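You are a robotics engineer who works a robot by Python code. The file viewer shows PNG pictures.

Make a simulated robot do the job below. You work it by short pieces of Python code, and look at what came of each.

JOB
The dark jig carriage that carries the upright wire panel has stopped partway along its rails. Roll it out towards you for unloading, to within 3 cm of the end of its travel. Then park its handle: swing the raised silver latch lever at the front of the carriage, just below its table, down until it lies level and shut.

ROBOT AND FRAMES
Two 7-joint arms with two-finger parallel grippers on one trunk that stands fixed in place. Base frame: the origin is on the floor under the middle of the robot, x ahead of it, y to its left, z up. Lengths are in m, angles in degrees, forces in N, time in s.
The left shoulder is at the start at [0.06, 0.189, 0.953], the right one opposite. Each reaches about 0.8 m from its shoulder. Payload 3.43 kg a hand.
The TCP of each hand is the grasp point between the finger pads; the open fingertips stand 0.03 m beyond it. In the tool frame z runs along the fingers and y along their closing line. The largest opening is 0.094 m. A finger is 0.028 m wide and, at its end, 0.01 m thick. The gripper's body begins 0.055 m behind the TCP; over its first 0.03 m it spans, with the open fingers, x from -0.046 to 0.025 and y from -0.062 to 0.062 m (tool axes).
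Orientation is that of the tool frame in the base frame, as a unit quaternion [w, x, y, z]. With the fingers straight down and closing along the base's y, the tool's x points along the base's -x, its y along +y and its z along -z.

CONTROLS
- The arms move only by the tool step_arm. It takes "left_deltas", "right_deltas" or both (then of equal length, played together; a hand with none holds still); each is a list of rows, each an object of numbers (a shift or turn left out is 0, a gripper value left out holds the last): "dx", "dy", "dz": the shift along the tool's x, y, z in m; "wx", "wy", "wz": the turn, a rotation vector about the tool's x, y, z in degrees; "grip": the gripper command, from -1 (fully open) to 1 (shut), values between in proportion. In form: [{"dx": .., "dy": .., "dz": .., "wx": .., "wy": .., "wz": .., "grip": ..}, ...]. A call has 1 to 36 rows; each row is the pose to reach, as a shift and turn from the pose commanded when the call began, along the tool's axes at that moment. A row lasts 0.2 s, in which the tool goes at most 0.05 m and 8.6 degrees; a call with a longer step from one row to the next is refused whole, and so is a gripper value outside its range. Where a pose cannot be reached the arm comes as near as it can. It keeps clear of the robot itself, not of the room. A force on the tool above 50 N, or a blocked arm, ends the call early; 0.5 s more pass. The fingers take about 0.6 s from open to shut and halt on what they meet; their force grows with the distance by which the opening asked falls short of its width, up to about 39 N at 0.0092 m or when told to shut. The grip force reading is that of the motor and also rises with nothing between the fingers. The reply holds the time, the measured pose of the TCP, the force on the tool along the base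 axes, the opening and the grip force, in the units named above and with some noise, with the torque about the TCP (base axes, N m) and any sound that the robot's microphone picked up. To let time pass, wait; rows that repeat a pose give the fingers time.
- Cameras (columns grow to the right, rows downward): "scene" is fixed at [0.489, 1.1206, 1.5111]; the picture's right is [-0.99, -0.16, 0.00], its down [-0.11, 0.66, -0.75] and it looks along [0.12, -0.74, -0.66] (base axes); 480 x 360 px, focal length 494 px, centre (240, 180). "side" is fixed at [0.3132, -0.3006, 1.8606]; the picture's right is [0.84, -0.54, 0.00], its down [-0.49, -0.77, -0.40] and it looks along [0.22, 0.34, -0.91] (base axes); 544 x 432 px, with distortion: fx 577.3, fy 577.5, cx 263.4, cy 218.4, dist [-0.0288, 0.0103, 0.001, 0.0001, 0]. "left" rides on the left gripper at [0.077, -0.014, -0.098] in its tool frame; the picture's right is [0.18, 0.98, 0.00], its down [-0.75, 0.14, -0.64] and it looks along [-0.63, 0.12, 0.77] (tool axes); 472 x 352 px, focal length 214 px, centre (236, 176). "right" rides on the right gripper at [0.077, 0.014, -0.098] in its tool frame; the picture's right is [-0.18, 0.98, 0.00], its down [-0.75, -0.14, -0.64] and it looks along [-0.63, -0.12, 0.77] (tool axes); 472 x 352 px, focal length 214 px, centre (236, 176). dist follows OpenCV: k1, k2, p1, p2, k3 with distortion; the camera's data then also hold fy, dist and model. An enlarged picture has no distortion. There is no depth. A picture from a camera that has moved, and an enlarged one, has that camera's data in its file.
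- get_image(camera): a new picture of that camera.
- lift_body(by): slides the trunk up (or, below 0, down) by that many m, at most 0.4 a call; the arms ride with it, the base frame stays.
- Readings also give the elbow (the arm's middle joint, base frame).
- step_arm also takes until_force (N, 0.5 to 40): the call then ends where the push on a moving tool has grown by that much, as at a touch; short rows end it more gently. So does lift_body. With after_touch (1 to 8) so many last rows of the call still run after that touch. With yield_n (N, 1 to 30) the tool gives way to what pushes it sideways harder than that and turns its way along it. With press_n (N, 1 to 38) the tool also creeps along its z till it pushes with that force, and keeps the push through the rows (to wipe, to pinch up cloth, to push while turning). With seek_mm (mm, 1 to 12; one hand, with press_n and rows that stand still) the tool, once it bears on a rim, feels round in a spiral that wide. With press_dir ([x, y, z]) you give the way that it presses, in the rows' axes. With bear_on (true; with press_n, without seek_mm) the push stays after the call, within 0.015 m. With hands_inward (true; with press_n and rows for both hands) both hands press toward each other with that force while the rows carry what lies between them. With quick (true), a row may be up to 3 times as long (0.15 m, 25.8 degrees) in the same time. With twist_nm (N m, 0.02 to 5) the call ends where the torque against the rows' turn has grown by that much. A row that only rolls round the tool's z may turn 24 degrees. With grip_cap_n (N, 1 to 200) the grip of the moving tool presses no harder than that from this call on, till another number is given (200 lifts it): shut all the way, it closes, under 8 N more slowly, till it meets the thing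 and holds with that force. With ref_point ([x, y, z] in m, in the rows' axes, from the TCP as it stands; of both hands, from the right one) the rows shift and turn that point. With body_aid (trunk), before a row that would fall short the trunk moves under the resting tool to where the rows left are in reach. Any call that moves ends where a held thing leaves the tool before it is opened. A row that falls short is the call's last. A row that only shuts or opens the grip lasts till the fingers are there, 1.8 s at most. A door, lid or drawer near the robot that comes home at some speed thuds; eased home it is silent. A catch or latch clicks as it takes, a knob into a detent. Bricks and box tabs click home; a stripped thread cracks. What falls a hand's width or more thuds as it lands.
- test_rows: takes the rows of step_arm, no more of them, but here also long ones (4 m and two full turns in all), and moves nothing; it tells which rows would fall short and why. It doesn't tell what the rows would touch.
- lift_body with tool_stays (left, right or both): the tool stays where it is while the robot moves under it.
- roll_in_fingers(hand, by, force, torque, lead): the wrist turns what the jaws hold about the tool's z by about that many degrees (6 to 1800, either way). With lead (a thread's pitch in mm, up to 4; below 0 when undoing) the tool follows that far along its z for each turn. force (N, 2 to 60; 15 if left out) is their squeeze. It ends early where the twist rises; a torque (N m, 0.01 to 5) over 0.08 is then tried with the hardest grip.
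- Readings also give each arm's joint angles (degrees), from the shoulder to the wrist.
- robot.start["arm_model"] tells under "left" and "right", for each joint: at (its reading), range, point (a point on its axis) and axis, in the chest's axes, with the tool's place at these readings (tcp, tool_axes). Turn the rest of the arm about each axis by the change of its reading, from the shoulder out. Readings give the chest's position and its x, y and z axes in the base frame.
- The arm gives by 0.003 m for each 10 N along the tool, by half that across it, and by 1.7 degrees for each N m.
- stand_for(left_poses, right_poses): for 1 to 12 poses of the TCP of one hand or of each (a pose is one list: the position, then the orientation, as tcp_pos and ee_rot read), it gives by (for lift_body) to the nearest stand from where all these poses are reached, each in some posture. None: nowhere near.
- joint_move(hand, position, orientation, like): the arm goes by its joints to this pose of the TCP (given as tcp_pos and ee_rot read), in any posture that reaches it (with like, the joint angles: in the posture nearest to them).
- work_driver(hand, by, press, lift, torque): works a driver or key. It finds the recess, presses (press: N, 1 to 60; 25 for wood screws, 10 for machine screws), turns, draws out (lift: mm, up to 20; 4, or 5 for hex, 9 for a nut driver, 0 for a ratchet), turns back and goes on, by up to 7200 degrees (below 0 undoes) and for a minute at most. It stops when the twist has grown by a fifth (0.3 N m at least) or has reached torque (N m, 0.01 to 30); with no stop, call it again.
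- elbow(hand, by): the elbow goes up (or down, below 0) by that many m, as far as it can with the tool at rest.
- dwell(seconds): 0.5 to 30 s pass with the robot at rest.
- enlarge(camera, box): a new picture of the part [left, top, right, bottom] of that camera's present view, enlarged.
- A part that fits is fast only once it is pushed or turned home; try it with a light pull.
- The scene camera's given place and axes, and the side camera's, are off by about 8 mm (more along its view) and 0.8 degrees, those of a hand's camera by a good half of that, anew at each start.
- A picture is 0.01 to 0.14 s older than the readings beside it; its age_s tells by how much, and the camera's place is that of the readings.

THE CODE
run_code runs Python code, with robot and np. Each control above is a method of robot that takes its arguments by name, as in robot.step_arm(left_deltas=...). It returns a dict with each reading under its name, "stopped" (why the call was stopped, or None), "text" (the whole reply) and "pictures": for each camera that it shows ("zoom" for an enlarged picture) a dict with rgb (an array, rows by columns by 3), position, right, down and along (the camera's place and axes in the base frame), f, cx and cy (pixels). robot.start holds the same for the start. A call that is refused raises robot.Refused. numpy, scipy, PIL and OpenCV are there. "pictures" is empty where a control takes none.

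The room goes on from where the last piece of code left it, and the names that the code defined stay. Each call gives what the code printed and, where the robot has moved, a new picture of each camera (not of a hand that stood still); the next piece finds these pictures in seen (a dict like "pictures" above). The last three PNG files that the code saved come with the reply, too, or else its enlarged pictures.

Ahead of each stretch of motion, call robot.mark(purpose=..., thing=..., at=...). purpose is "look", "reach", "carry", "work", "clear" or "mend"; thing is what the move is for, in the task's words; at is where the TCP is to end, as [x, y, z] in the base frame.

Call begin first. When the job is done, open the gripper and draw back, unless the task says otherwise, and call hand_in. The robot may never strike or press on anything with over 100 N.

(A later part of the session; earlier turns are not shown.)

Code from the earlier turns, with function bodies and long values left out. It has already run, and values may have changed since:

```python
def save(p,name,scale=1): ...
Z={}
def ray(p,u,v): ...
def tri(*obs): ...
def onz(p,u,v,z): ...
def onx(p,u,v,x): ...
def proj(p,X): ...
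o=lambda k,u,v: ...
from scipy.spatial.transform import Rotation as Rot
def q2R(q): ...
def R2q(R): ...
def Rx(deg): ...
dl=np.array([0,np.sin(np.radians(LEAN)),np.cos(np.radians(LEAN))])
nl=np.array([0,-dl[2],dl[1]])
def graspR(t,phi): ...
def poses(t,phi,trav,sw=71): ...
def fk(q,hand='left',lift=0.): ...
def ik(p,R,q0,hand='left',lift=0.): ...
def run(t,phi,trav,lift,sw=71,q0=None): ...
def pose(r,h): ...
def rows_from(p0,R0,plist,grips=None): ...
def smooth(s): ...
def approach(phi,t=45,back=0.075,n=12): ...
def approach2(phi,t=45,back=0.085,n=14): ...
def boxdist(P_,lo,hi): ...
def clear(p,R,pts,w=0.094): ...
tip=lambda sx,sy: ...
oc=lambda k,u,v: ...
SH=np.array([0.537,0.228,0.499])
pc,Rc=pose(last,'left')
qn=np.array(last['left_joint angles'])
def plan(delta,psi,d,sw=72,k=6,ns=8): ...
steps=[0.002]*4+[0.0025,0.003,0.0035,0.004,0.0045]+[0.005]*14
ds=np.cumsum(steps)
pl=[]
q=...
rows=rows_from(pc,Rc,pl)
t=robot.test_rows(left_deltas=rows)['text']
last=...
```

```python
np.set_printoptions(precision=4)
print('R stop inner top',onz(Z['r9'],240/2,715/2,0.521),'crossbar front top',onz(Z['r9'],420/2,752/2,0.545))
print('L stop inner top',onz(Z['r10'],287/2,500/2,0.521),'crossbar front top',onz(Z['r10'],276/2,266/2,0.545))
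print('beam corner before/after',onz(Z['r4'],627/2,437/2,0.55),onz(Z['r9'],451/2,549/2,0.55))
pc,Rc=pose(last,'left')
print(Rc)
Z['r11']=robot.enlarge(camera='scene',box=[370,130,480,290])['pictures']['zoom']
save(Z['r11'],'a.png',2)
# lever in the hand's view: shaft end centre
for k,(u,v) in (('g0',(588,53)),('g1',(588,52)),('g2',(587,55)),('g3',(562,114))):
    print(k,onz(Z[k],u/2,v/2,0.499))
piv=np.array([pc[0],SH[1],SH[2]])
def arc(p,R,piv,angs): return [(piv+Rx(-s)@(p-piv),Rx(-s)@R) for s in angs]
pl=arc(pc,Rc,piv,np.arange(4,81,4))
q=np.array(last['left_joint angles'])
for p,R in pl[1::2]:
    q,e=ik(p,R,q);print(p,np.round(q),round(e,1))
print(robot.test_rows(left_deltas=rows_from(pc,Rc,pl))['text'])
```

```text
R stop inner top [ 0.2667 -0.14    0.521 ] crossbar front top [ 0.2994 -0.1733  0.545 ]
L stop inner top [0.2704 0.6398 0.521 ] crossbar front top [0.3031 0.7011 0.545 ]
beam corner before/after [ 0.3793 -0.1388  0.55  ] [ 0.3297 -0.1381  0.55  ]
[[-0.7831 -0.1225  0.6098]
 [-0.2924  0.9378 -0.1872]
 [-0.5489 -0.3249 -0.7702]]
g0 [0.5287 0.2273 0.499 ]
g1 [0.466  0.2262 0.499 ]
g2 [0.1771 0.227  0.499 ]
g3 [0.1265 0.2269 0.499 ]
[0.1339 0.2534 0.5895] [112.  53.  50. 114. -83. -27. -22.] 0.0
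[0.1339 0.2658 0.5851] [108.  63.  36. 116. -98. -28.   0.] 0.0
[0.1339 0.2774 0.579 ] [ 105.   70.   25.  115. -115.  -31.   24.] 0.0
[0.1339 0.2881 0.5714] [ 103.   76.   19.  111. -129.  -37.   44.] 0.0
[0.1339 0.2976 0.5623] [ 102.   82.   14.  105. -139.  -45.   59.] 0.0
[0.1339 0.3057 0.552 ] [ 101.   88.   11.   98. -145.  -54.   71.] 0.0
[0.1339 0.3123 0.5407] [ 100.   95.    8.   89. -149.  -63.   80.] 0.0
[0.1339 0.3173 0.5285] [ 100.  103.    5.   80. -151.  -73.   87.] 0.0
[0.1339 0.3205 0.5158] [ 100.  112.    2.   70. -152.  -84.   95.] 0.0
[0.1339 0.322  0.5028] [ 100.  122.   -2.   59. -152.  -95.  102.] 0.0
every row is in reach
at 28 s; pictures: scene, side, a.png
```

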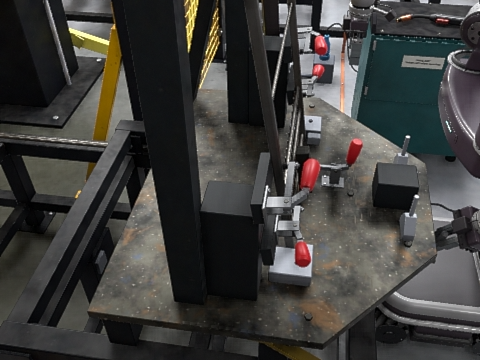

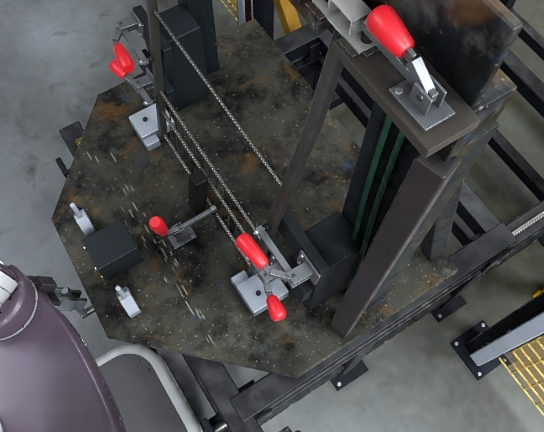

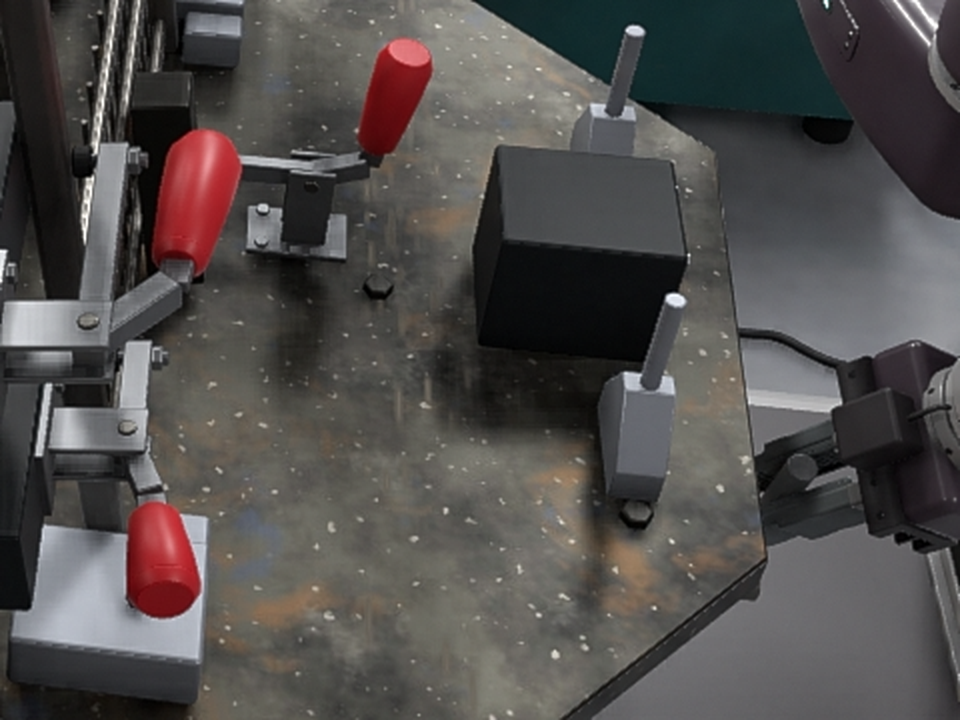

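```python
pc,Rc=pose(last,'left');pEnd,REnd=pc.copy(),Rc.copy()
piv=np.array([pc[0],0.2275,0.499])
angs=np.r_[1.5,4,np.arange(7,62,3),63,64.5]
pl=arc(pc,Rc,piv,angs)
pl=[(p+np.array([0.0005,0.001,0.0007])*min(1,(i+1)/3),R) for i,(p,R) in enumerate(pl)]
robot.mark(purpose='work',thing='silver latch lever, swung down level',at=[float(x) for x in pl[-1][0]])
last=robot.step_arm(left_deltas=rows_from(pc,Rc,pl),until_force=32)
print(pl[-1][0]);print(last['text'])
p2,R2=pose(last,'left');print('turned',np.degrees(Rot.from_matrix(R2@REnd.T).as_rotvec()))
```

```text
[0.1344 0.3183 0.528 ]
clock: 32.7
left_tcp_pos: [0.1336, 0.319, 0.5283]
left_ee_rot: [0.194, -0.261, 0.718, -0.615]
left_wrist_force: [5.1, 7.6, 6.9]
left_torque: [-0.21, 0.05, -0.08]
left_width: 0.0198
left_finger_force: 38.8
left_joint angles: [99.7, 105.2, 0.0, 82.9, -151.1, -73.1, 88.4]
left_elbow: [0.008, 0.482, 0.8371]
right_tcp_pos: [0.367, -0.3199, 0.8012]
right_ee_rot: [0.0, -0.001, 1.0, -0.001]
right_wrist_force: [-0.9, -0.1, 0.0]
right_torque: [0.04, 0.05, 0.01]
right_width: 0.094
right_finger_force: 0.2
right_joint angles: [23.2, 8.3, 31.8, 105.1, -0.1, 34.7, -23.1]
right_elbow: [0.1993, -0.2488, 1.2102]
left joints allow a turn about the tool's z of: [260.0, -80.0]
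trunk travel left (down, up): [-0.526, 0.464]
chest position: [0.0005, 0.0016, 0.9543]
chest axes: [[1.0, 0.0, -0.0004], [0.0, 1.0, -0.001], [0.0004, 0.001, 1.0]]
turned [-64.7803   1.0739   0.0005]
at 33 s; pictures: scene, left, side
```

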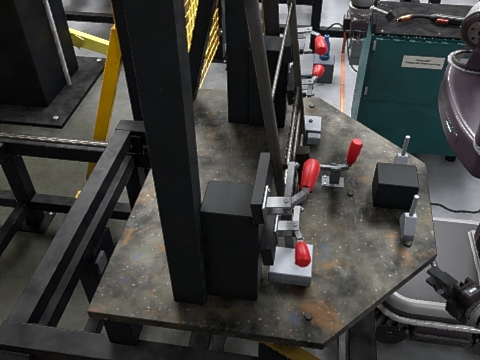

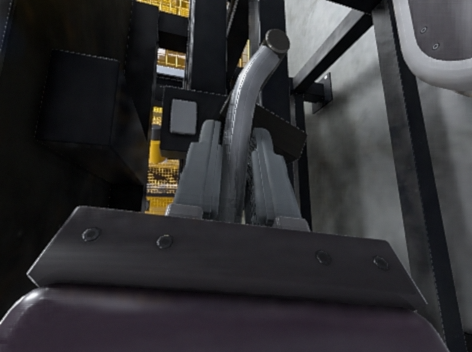

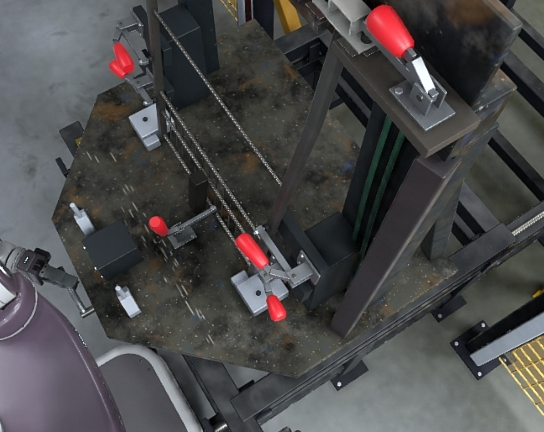

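```python
pc,Rc=pose(last,'left')
piv=np.array([pc[0],0.2275,0.499])
pl=arc(pc,Rc,piv,np.arange(1,16.1,1.0))
rows=rows_from(pc,Rc,pl)
t=robot.test_rows(left_deltas=rows)['text'];print(t)
robot.mark(purpose='work',thing='silver latch lever, swung down level and shut',at=[float(x) for x in pl[5][0]])
last=robot.step_arm(left_deltas=rows,until_force=12)
print(last['text'])
p2,R2=pose(last,'left');print('turned',np.degrees(Rot.from_matrix(R2@REnd.T).as_rotvec()))
Z['g4']=robot.enlarge(camera='left',box=[130,0,370,240])['pictures']['zoom']
save(Z['g4'],'a.png',2)
Z['s4']=robot.enlarge(camera='side',box=[10,235,130,335])['pictures']['zoom']
save(Z['s4'],'b.png',2)
Z['c4']=robot.enlarge(camera='scene',box=[390,240,480,320])['pictures']['zoom']
save(Z['c4'],'c.png',2)
```

```text
every row is in reach
clock: 36.3
left_tcp_pos: [0.1352, 0.3238, 0.5017]
left_ee_rot: [-0.158, 0.287, -0.625, 0.708]
left_wrist_force: [4.3, 6.1, 2.8]
left_torque: [-0.1, 0.02, -0.07]
left_width: 0.0198
left_finger_force: 39.3
left_joint angles: [99.6, 123.5, -5.4, 59.8, -152.3, -95.0, 103.0]
left_elbow: [0.0152, 0.4414, 0.7583]
right_tcp_pos: [0.3671, -0.3199, 0.8012]
right_ee_rot: [-0.001, -0.001, 1.0, -0.001]
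right_wrist_force: [0.0, -0.2, -0.3]
right_torque: [0.01, 0.01, -0.04]
right_width: 0.094
right_finger_force: 0.1
right_joint angles: [23.2, 8.3, 31.8, 105.1, -0.1, 34.7, -23.1]
right_elbow: [0.1993, -0.2488, 1.2102]
left joints allow a turn about the tool's z of: [270.0, -70.0]
trunk travel left (down, up): [-0.526, 0.464]
chest position: [0.0007, 0.0015, 0.9542]
chest axes: [[1.0, 0.0, -0.0005], [0.0, 1.0, -0.0009], [0.0005, 0.0009, 1.0]]
turned [-80.7044   0.8617   0.1059]
at 36 s; pictures: scene, left, side, a.png, b.png, c.png
```

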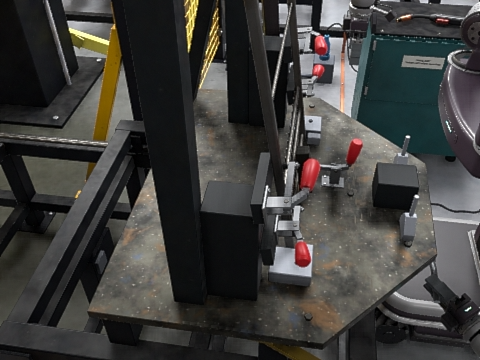

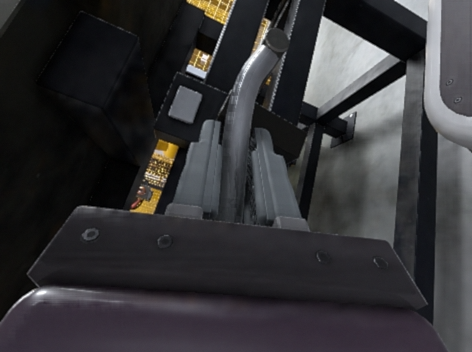

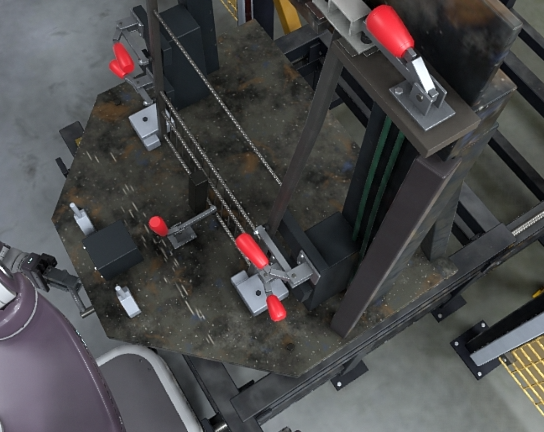

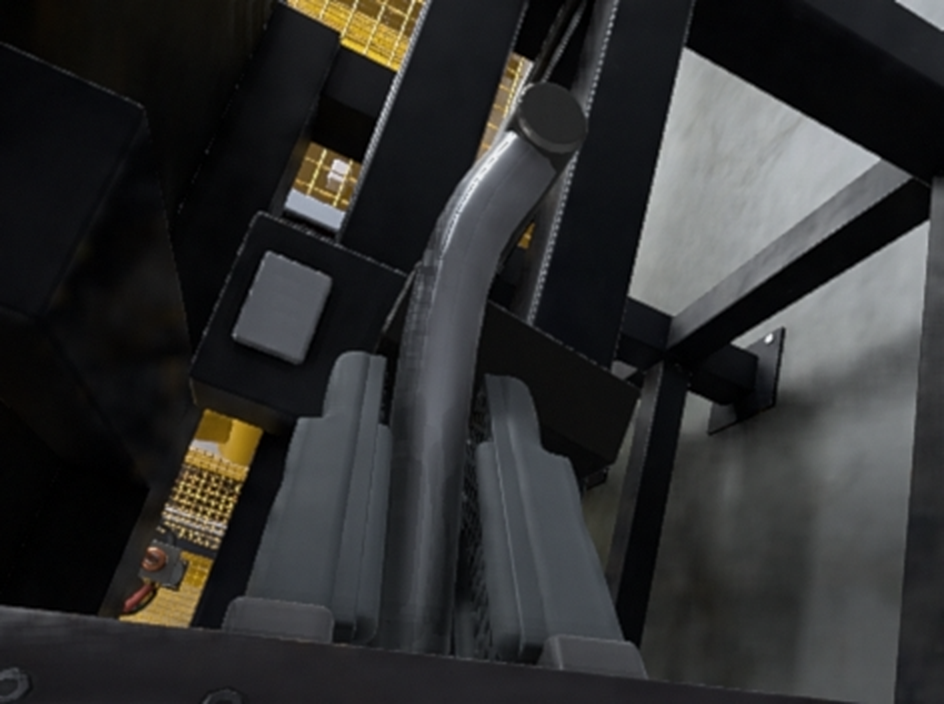

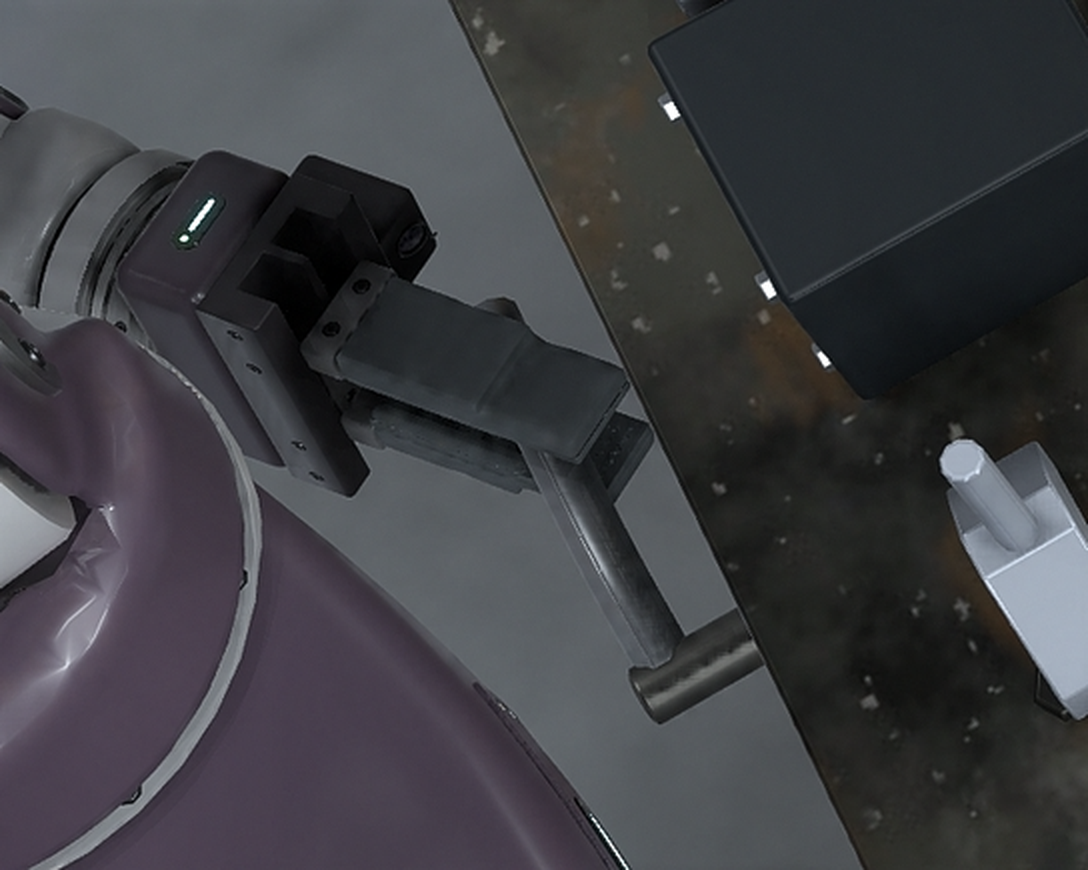

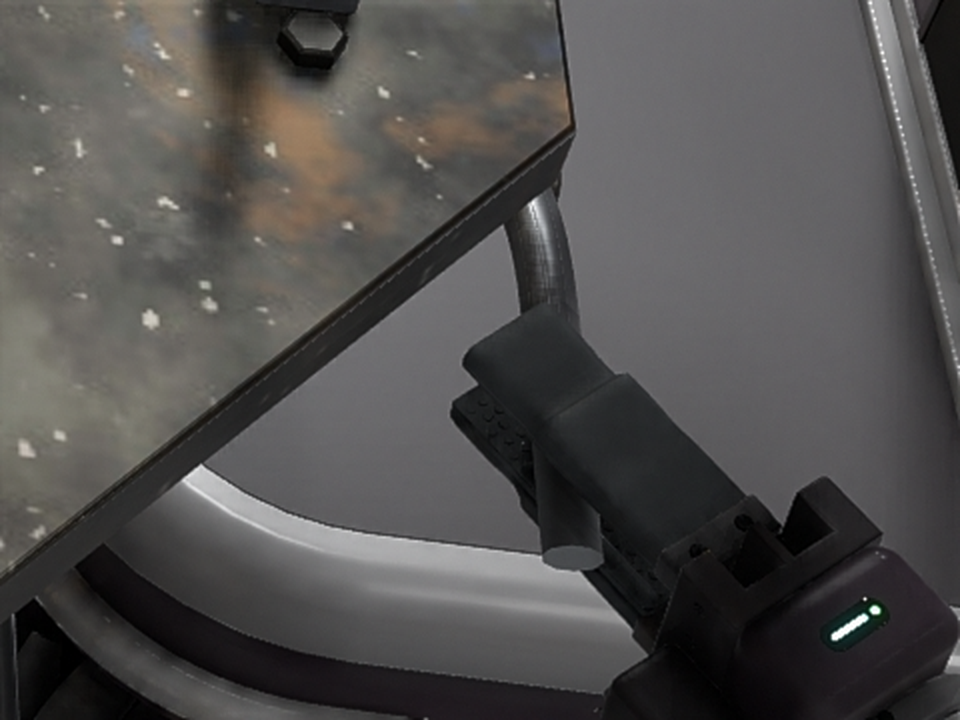

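```python
pc,Rc=pose(last,'left')
piv=np.array([pc[0],0.2275,0.499])
pl=arc(pc,Rc,piv,np.arange(1,15.1,1.0))
pl=[(p+np.array([0,0.0008,0])*min(1,(i+1)/3),R) for i,(p,R) in enumerate(pl)]
rows=rows_from(pc,Rc,pl)
t=robot.test_rows(left_deltas=rows)['text'];print(t)
if t.startswith('every'):
    robot.mark(purpose='work',thing='silver latch lever, swung down level and shut',at=[float(x) for x in pl[8][0]])
    last=robot.step_arm(left_deltas=rows,until_force=12)
    print(last['text'])
    p2,R2=pose(last,'left');print('turned',np.degrees(Rot.from_matrix(R2@REnd.T).as_rotvec()))
    Z['g5']=robot.enlarge(camera='left',box=[130,0,370,240])['pictures']['zoom']
    save(Z['g5'],'a.png',2)
```

```text
left hand would fall short: row 13, 14, 15 (row 13: joint 6 at its end (1 is at the shoulder); short by 0.003 m and 2.0 degrees; the last pose is in reach with the trunk moved by -0.1 m; with body_aid the robot looks for a place from which the rows are in reach)
at 36 s; pictures: scene, side
```

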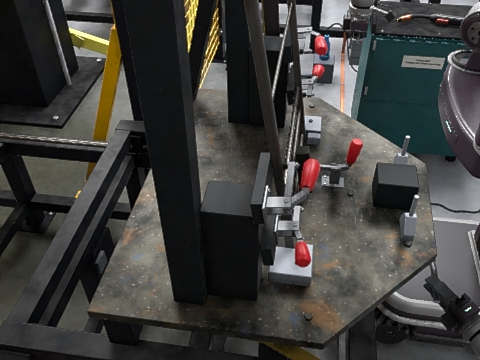

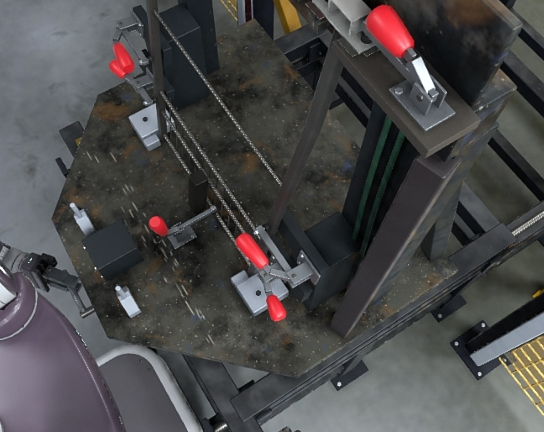

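```python
angs=np.arange(1,13.6,1.0)
pl=[(piv+Rx(-s)@(pc-piv)+np.array([0,0.0008,0])*min(1,s/3),Rx(-min(s,10.5))@Rc) for s in angs]
rows=rows_from(pc,Rc,pl)
t=robot.test_rows(left_deltas=rows)['text'];print(t)
if t.startswith('every'):
    robot.mark(purpose='work',thing='silver latch lever, swung down level and shut',at=[float(x) for x in pl[8][0]])
    last=robot.step_arm(left_deltas=rows,until_force=12)
    print(last['text'])
    p2,R2=pose(last,'left');print('turned',np.degrees(Rot.from_matrix(R2@REnd.T).as_rotvec()))
    print('arc angle',np.degrees(np.arctan2(p2[1]-piv[1],p2[2]-piv[2])-np.arctan2(pEnd[1]-piv[1],pEnd[2]-piv[2])))
    Z['g5']=robot.enlarge(camera='left',box=[130,0,370,240])['pictures']['zoom']
    save(Z['g5'],'a.png',2)
```

```text
every row is in reach
clock: 38.8
left_tcp_pos: [0.1333, 0.3226, 0.4896]
left_ee_rot: [-0.138, 0.294, -0.573, 0.752]
left_wrist_force: [0.5, 2.5, 1.4]
left_torque: [0.16, 0.0, -0.04]
left_width: 0.0198
left_finger_force: 38.4
left_joint angles: [99.6, 136.2, -9.2, 43.0, -150.7, -108.4, 111.7]
left_elbow: [0.0246, 0.4029, 0.714]
right_tcp_pos: [0.3668, -0.3202, 0.8012]
right_ee_rot: [0.0, -0.001, 1.0, -0.001]
right_wrist_force: [-0.5, -0.4, -0.1]
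right_torque: [0.0, -0.01, -0.03]
right_width: 0.094
right_finger_force: 0.1
right_joint angles: [23.2, 8.3, 31.8, 105.1, -0.1, 34.7, -23.1]
right_elbow: [0.2019, -0.2519, 1.2108]
left joints allow a turn about the tool's z of: [280.0, -60.0]
trunk travel left (down, up): [-0.526, 0.464]
chest position: [0.0004, 0.0012, 0.9542]
chest axes: [[1.0, 0.0001, -0.0003], [-0.0001, 1.0, -0.0006], [0.0003, 0.0006, 1.0]]
heard: click
stopped in row 10 (left hand): the force on the tool changed by as much as was asked; the commanded pose now lies on the row's line, as far along as the tool got
turned [-88.8692   0.7042  -0.4091]
arc angle 87.64400802421888
at 39 s; pictures: scene, left, side, a.png
```

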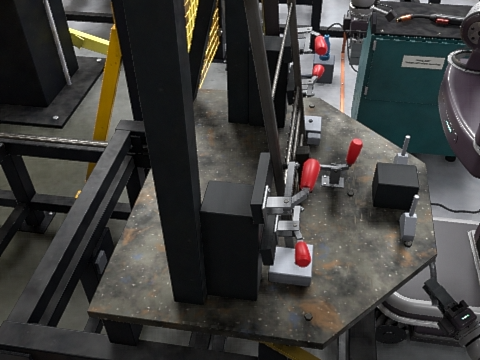

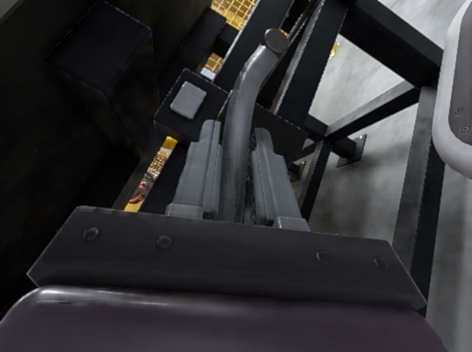

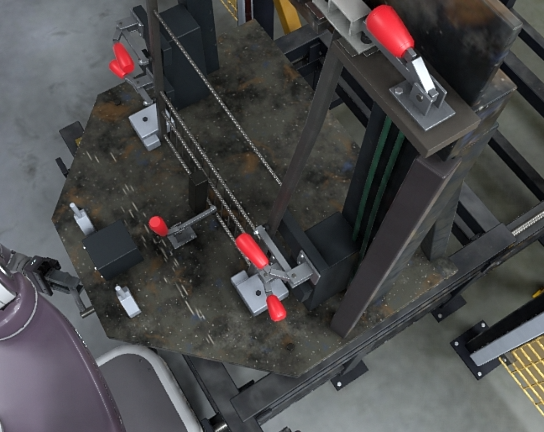

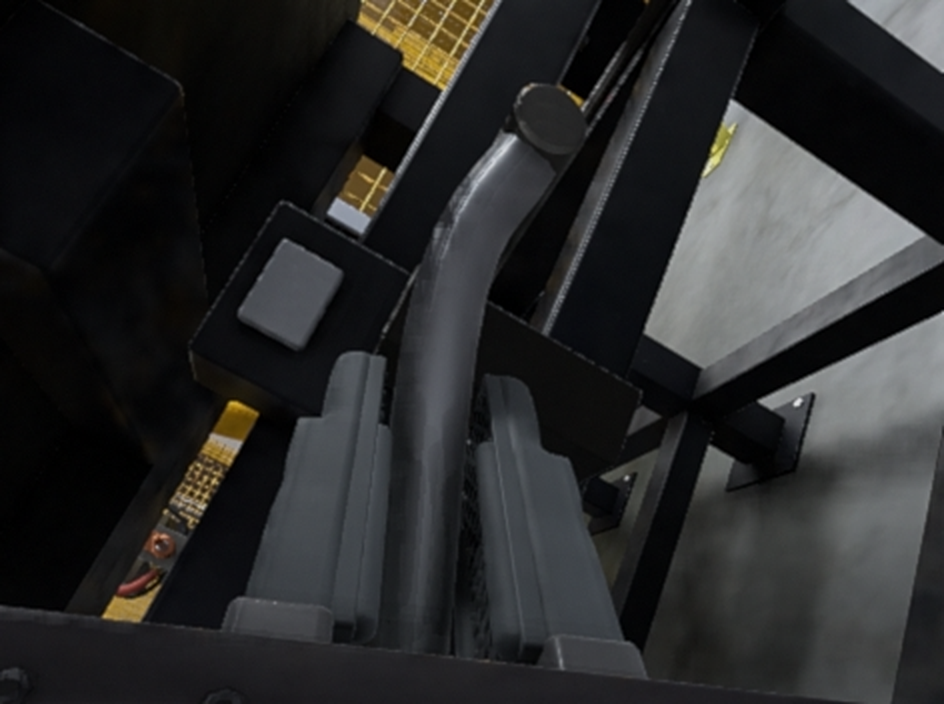

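```python
pc,Rc=pose(last,'left')
SH2=np.array([0.137,0.2275,0.499])
lev2=np.array([SH2+Rx(-89)@(a*dl+0.0187*nl) for a in np.linspace(0.04,0.125,12)])
edge2=np.array([[0.18,y,z] for y in np.linspace(0.08,0.38,31) for z in (0.675,0.70)])
way=[([0,0,0],0,-0.3),([-0.008,0.006,0],0.5,-0.4),([-0.024,0.018,0.001],2,-0.5),([-0.043,0.032,0.004],5,-0.7),([-0.060,0.046,0.014],10,-1),([-0.072,0.058,0.032],16,-1),([-0.080,0.067,0.055],22,-1),([-0.084,0.073,0.075],27,-1),([-0.085,0.075,0.085],30,-1)]
pl=[(pc+np.array(d),Rx(a)@Rc) for d,a,g in way];gs=[g for d,a,g in way]
q=np.array(last['left_joint angles'])
for (p,R),g in zip(pl,gs):
    q,e=ik(p,R,q);print(p,round(clear(p,R,lev2,0.047*(1-g))-0.008,3),round(clear(p,R,edge2),3),np.round(q),round(e,1))
rows=rows_from(pc,Rc,pl,gs)
rows[0]={'grip':-0.3}
t=robot.test_rows(left_deltas=rows)['text'];print(t)
if t.startswith('every'):
    robot.mark(purpose='clear',thing='silver latch lever',at=[float(x) for x in pl[-1][0]])
    last=robot.step_arm(left_deltas=rows)
    print(last['text'])
    Z['s5']=robot.enlarge(camera='side',box=[10,235,130,335])['pictures']['zoom']
    Z['c5']=robot.enlarge(camera='scene',box=[390,240,480,320])['pictures']['zoom']
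    Z['r12']=robot.enlarge(camera='side',box=[180,342,300,432])['pictures']['zoom']
    save(Z['s5'],'a.png',2);save(Z['c5'],'b.png',2);save(Z['r12'],'c.png',2)
```

```text
[0.1333 0.3226 0.4896] 0.021 0.122 [ 100.  137.   -9.   42. -151. -109.  112.] 0.0
[0.1253 0.3286 0.4896] 0.023 0.124 [ 101.  137.  -10.   40. -152. -111.  113.] 0.0
[0.1093 0.3406 0.4906] 0.023 0.129 [ 103.  139.  -12.   36. -154. -113.  113.] 0.0
[0.0903 0.3546 0.4936] 0.029 0.133 [ 106.  137.  -12.   35. -157. -114.  112.] 0.6
[0.0733 0.3686 0.5036] 0.039 0.132 [ 108.  131.  -12.   43. -160. -109.  107.] 0.0
[0.0613 0.3806 0.5216] 0.046 0.125 [ 109.  120.  -10.   55. -162. -101.  102.] 0.0
[0.0533 0.3896 0.5446] 0.059 0.116 [ 110.  111.   -9.   66. -163.  -93.   97.] 0.0
[0.0493 0.3956 0.5646] 0.071 0.109 [ 110.  103.   -8.   75. -163.  -88.   93.] 0.0
[0.0483 0.3976 0.5746] 0.078 0.106 [ 110.   99.   -7.   79. -162.  -84.   91.] 0.0
every row is in reach
clock: 41.8
left_tcp_pos: [0.0484, 0.3983, 0.5739]
left_ee_rot: [0.205, -0.253, 0.747, -0.58]
left_wrist_force: [0.4, 0.4, -0.6]
left_torque: [0.01, -0.01, 0.01]
left_width: 0.0939
left_finger_force: 0.0
left_joint angles: [110.2, 98.7, -5.7, 78.2, -162.4, -84.2, 91.8]
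left_elbow: [-0.0464, 0.4822, 0.8863]
right_tcp_pos: [0.3674, -0.3209, 0.8014]
right_ee_rot: [0.0, -0.001, 1.0, -0.001]
right_wrist_force: [-0.4, 0.7, 0.3]
right_torque: [0.01, 0.02, -0.04]
right_width: 0.094
right_finger_force: 0.2
right_joint angles: [23.2, 8.3, 31.8, 105.1, -0.1, 34.7, -23.1]
right_elbow: [0.1981, -0.2516, 1.2115]
left joints allow a turn about the tool's z of: [260.0, -80.0]
trunk travel left (down, up): [-0.526, 0.464]
chest position: [0.0001, 0.0015, 0.9542]
chest axes: [[1.0, 0.0, 0.0001], [0.0, 1.0, -0.0009], [-0.0001, 0.0009, 1.0]]
at 42 s; pictures: scene, left, side, a.png, b.png, c.png
```

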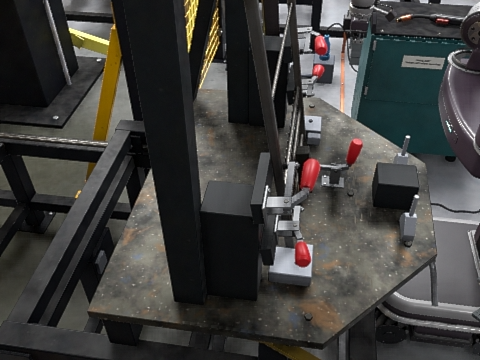

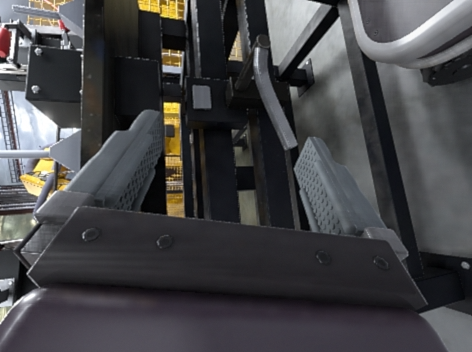

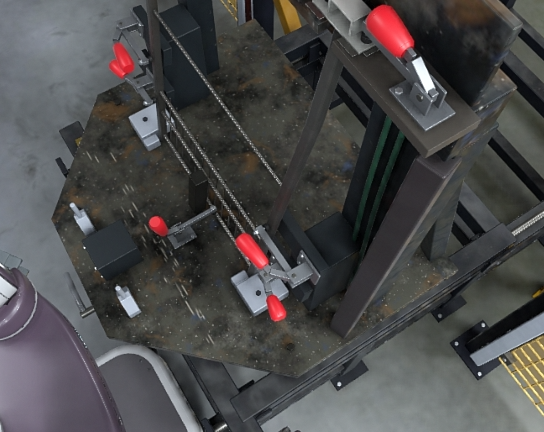

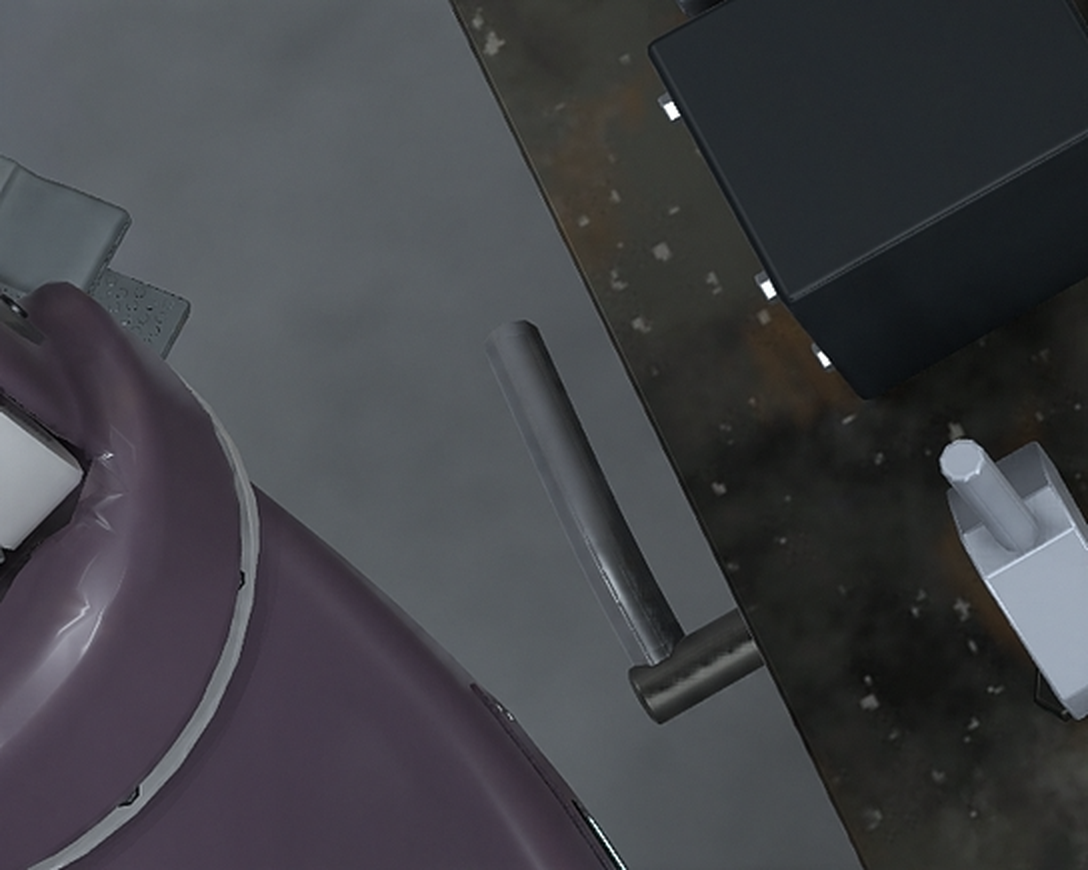

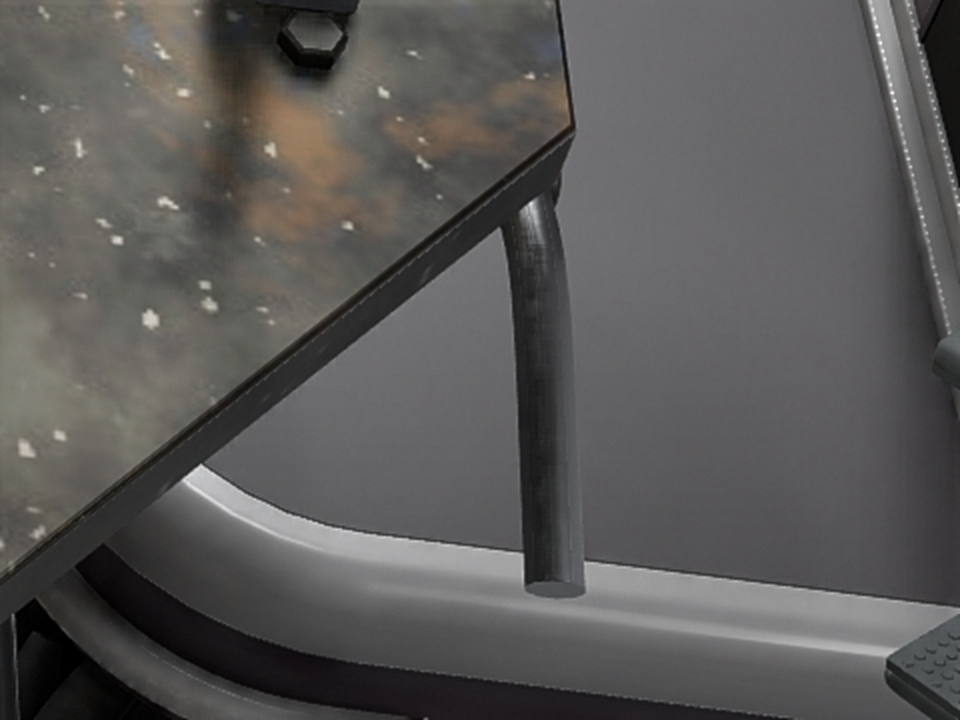

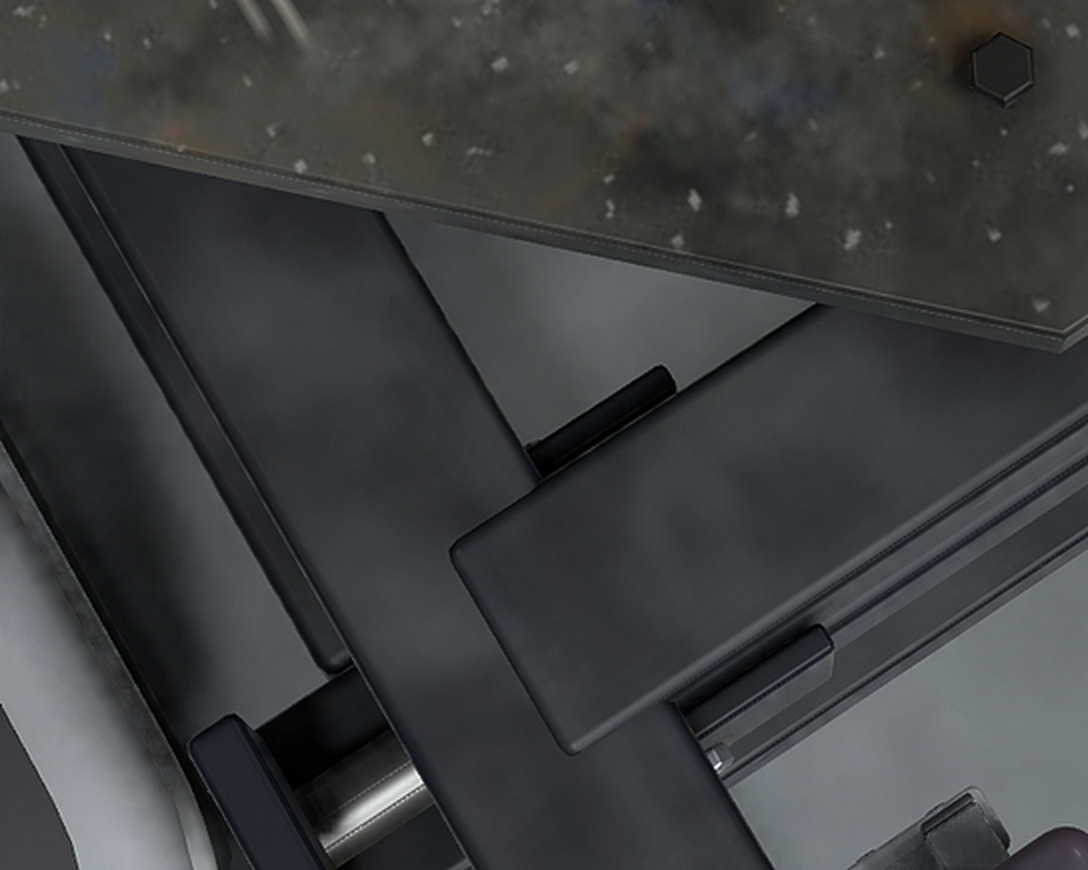

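```python
Z['le5']=robot.enlarge(camera='left',box=[170,20,350,170])['pictures']['zoom']
save(Z['le5'],'a.png',2)
L=seen['left']
tipL=onx(L,291,147,0.137);sh=onx(L,262.5,41,0.127)
print(tipL,sh,'turn from start',np.degrees(np.arctan2(tipL[1]-sh[1],tipL[2]-sh[2]))-np.degrees(np.arctan2(0.023,0.124)))
print(tri(o('s5',511,335),o('c5',555,588)))
```

```text
[0.137  0.3531 0.4779] [0.127  0.2281 0.5034] turn from start 91.02872208844717
(array([0.1376, 0.353 , 0.4807]), [0.0037, 0.0037])
at 42 s; pictures: a.png
```

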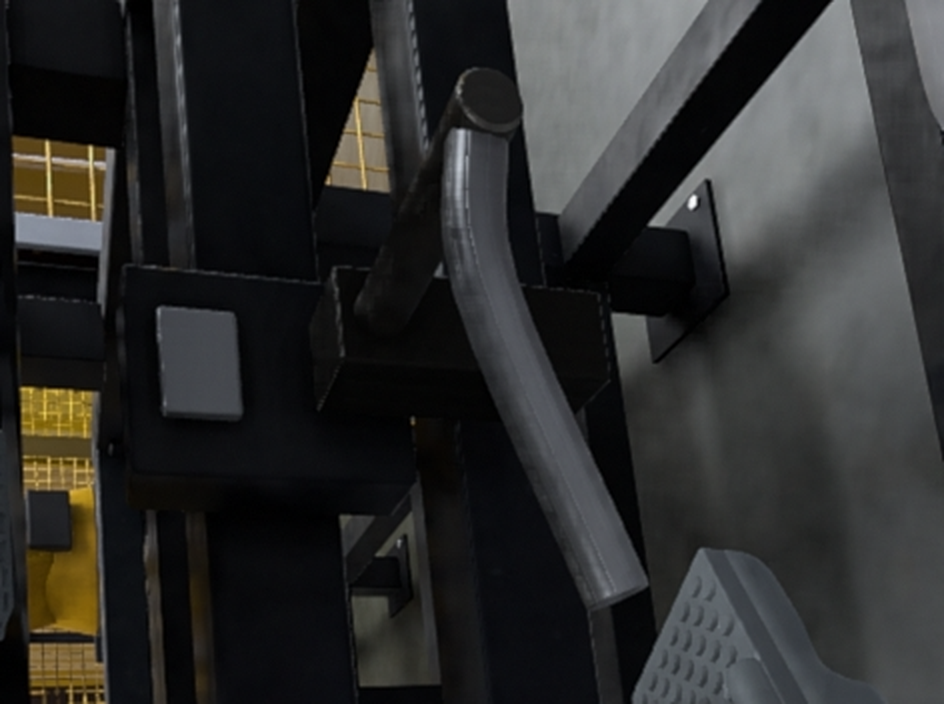

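Request:
hand_in()

```text
Handed in.
```

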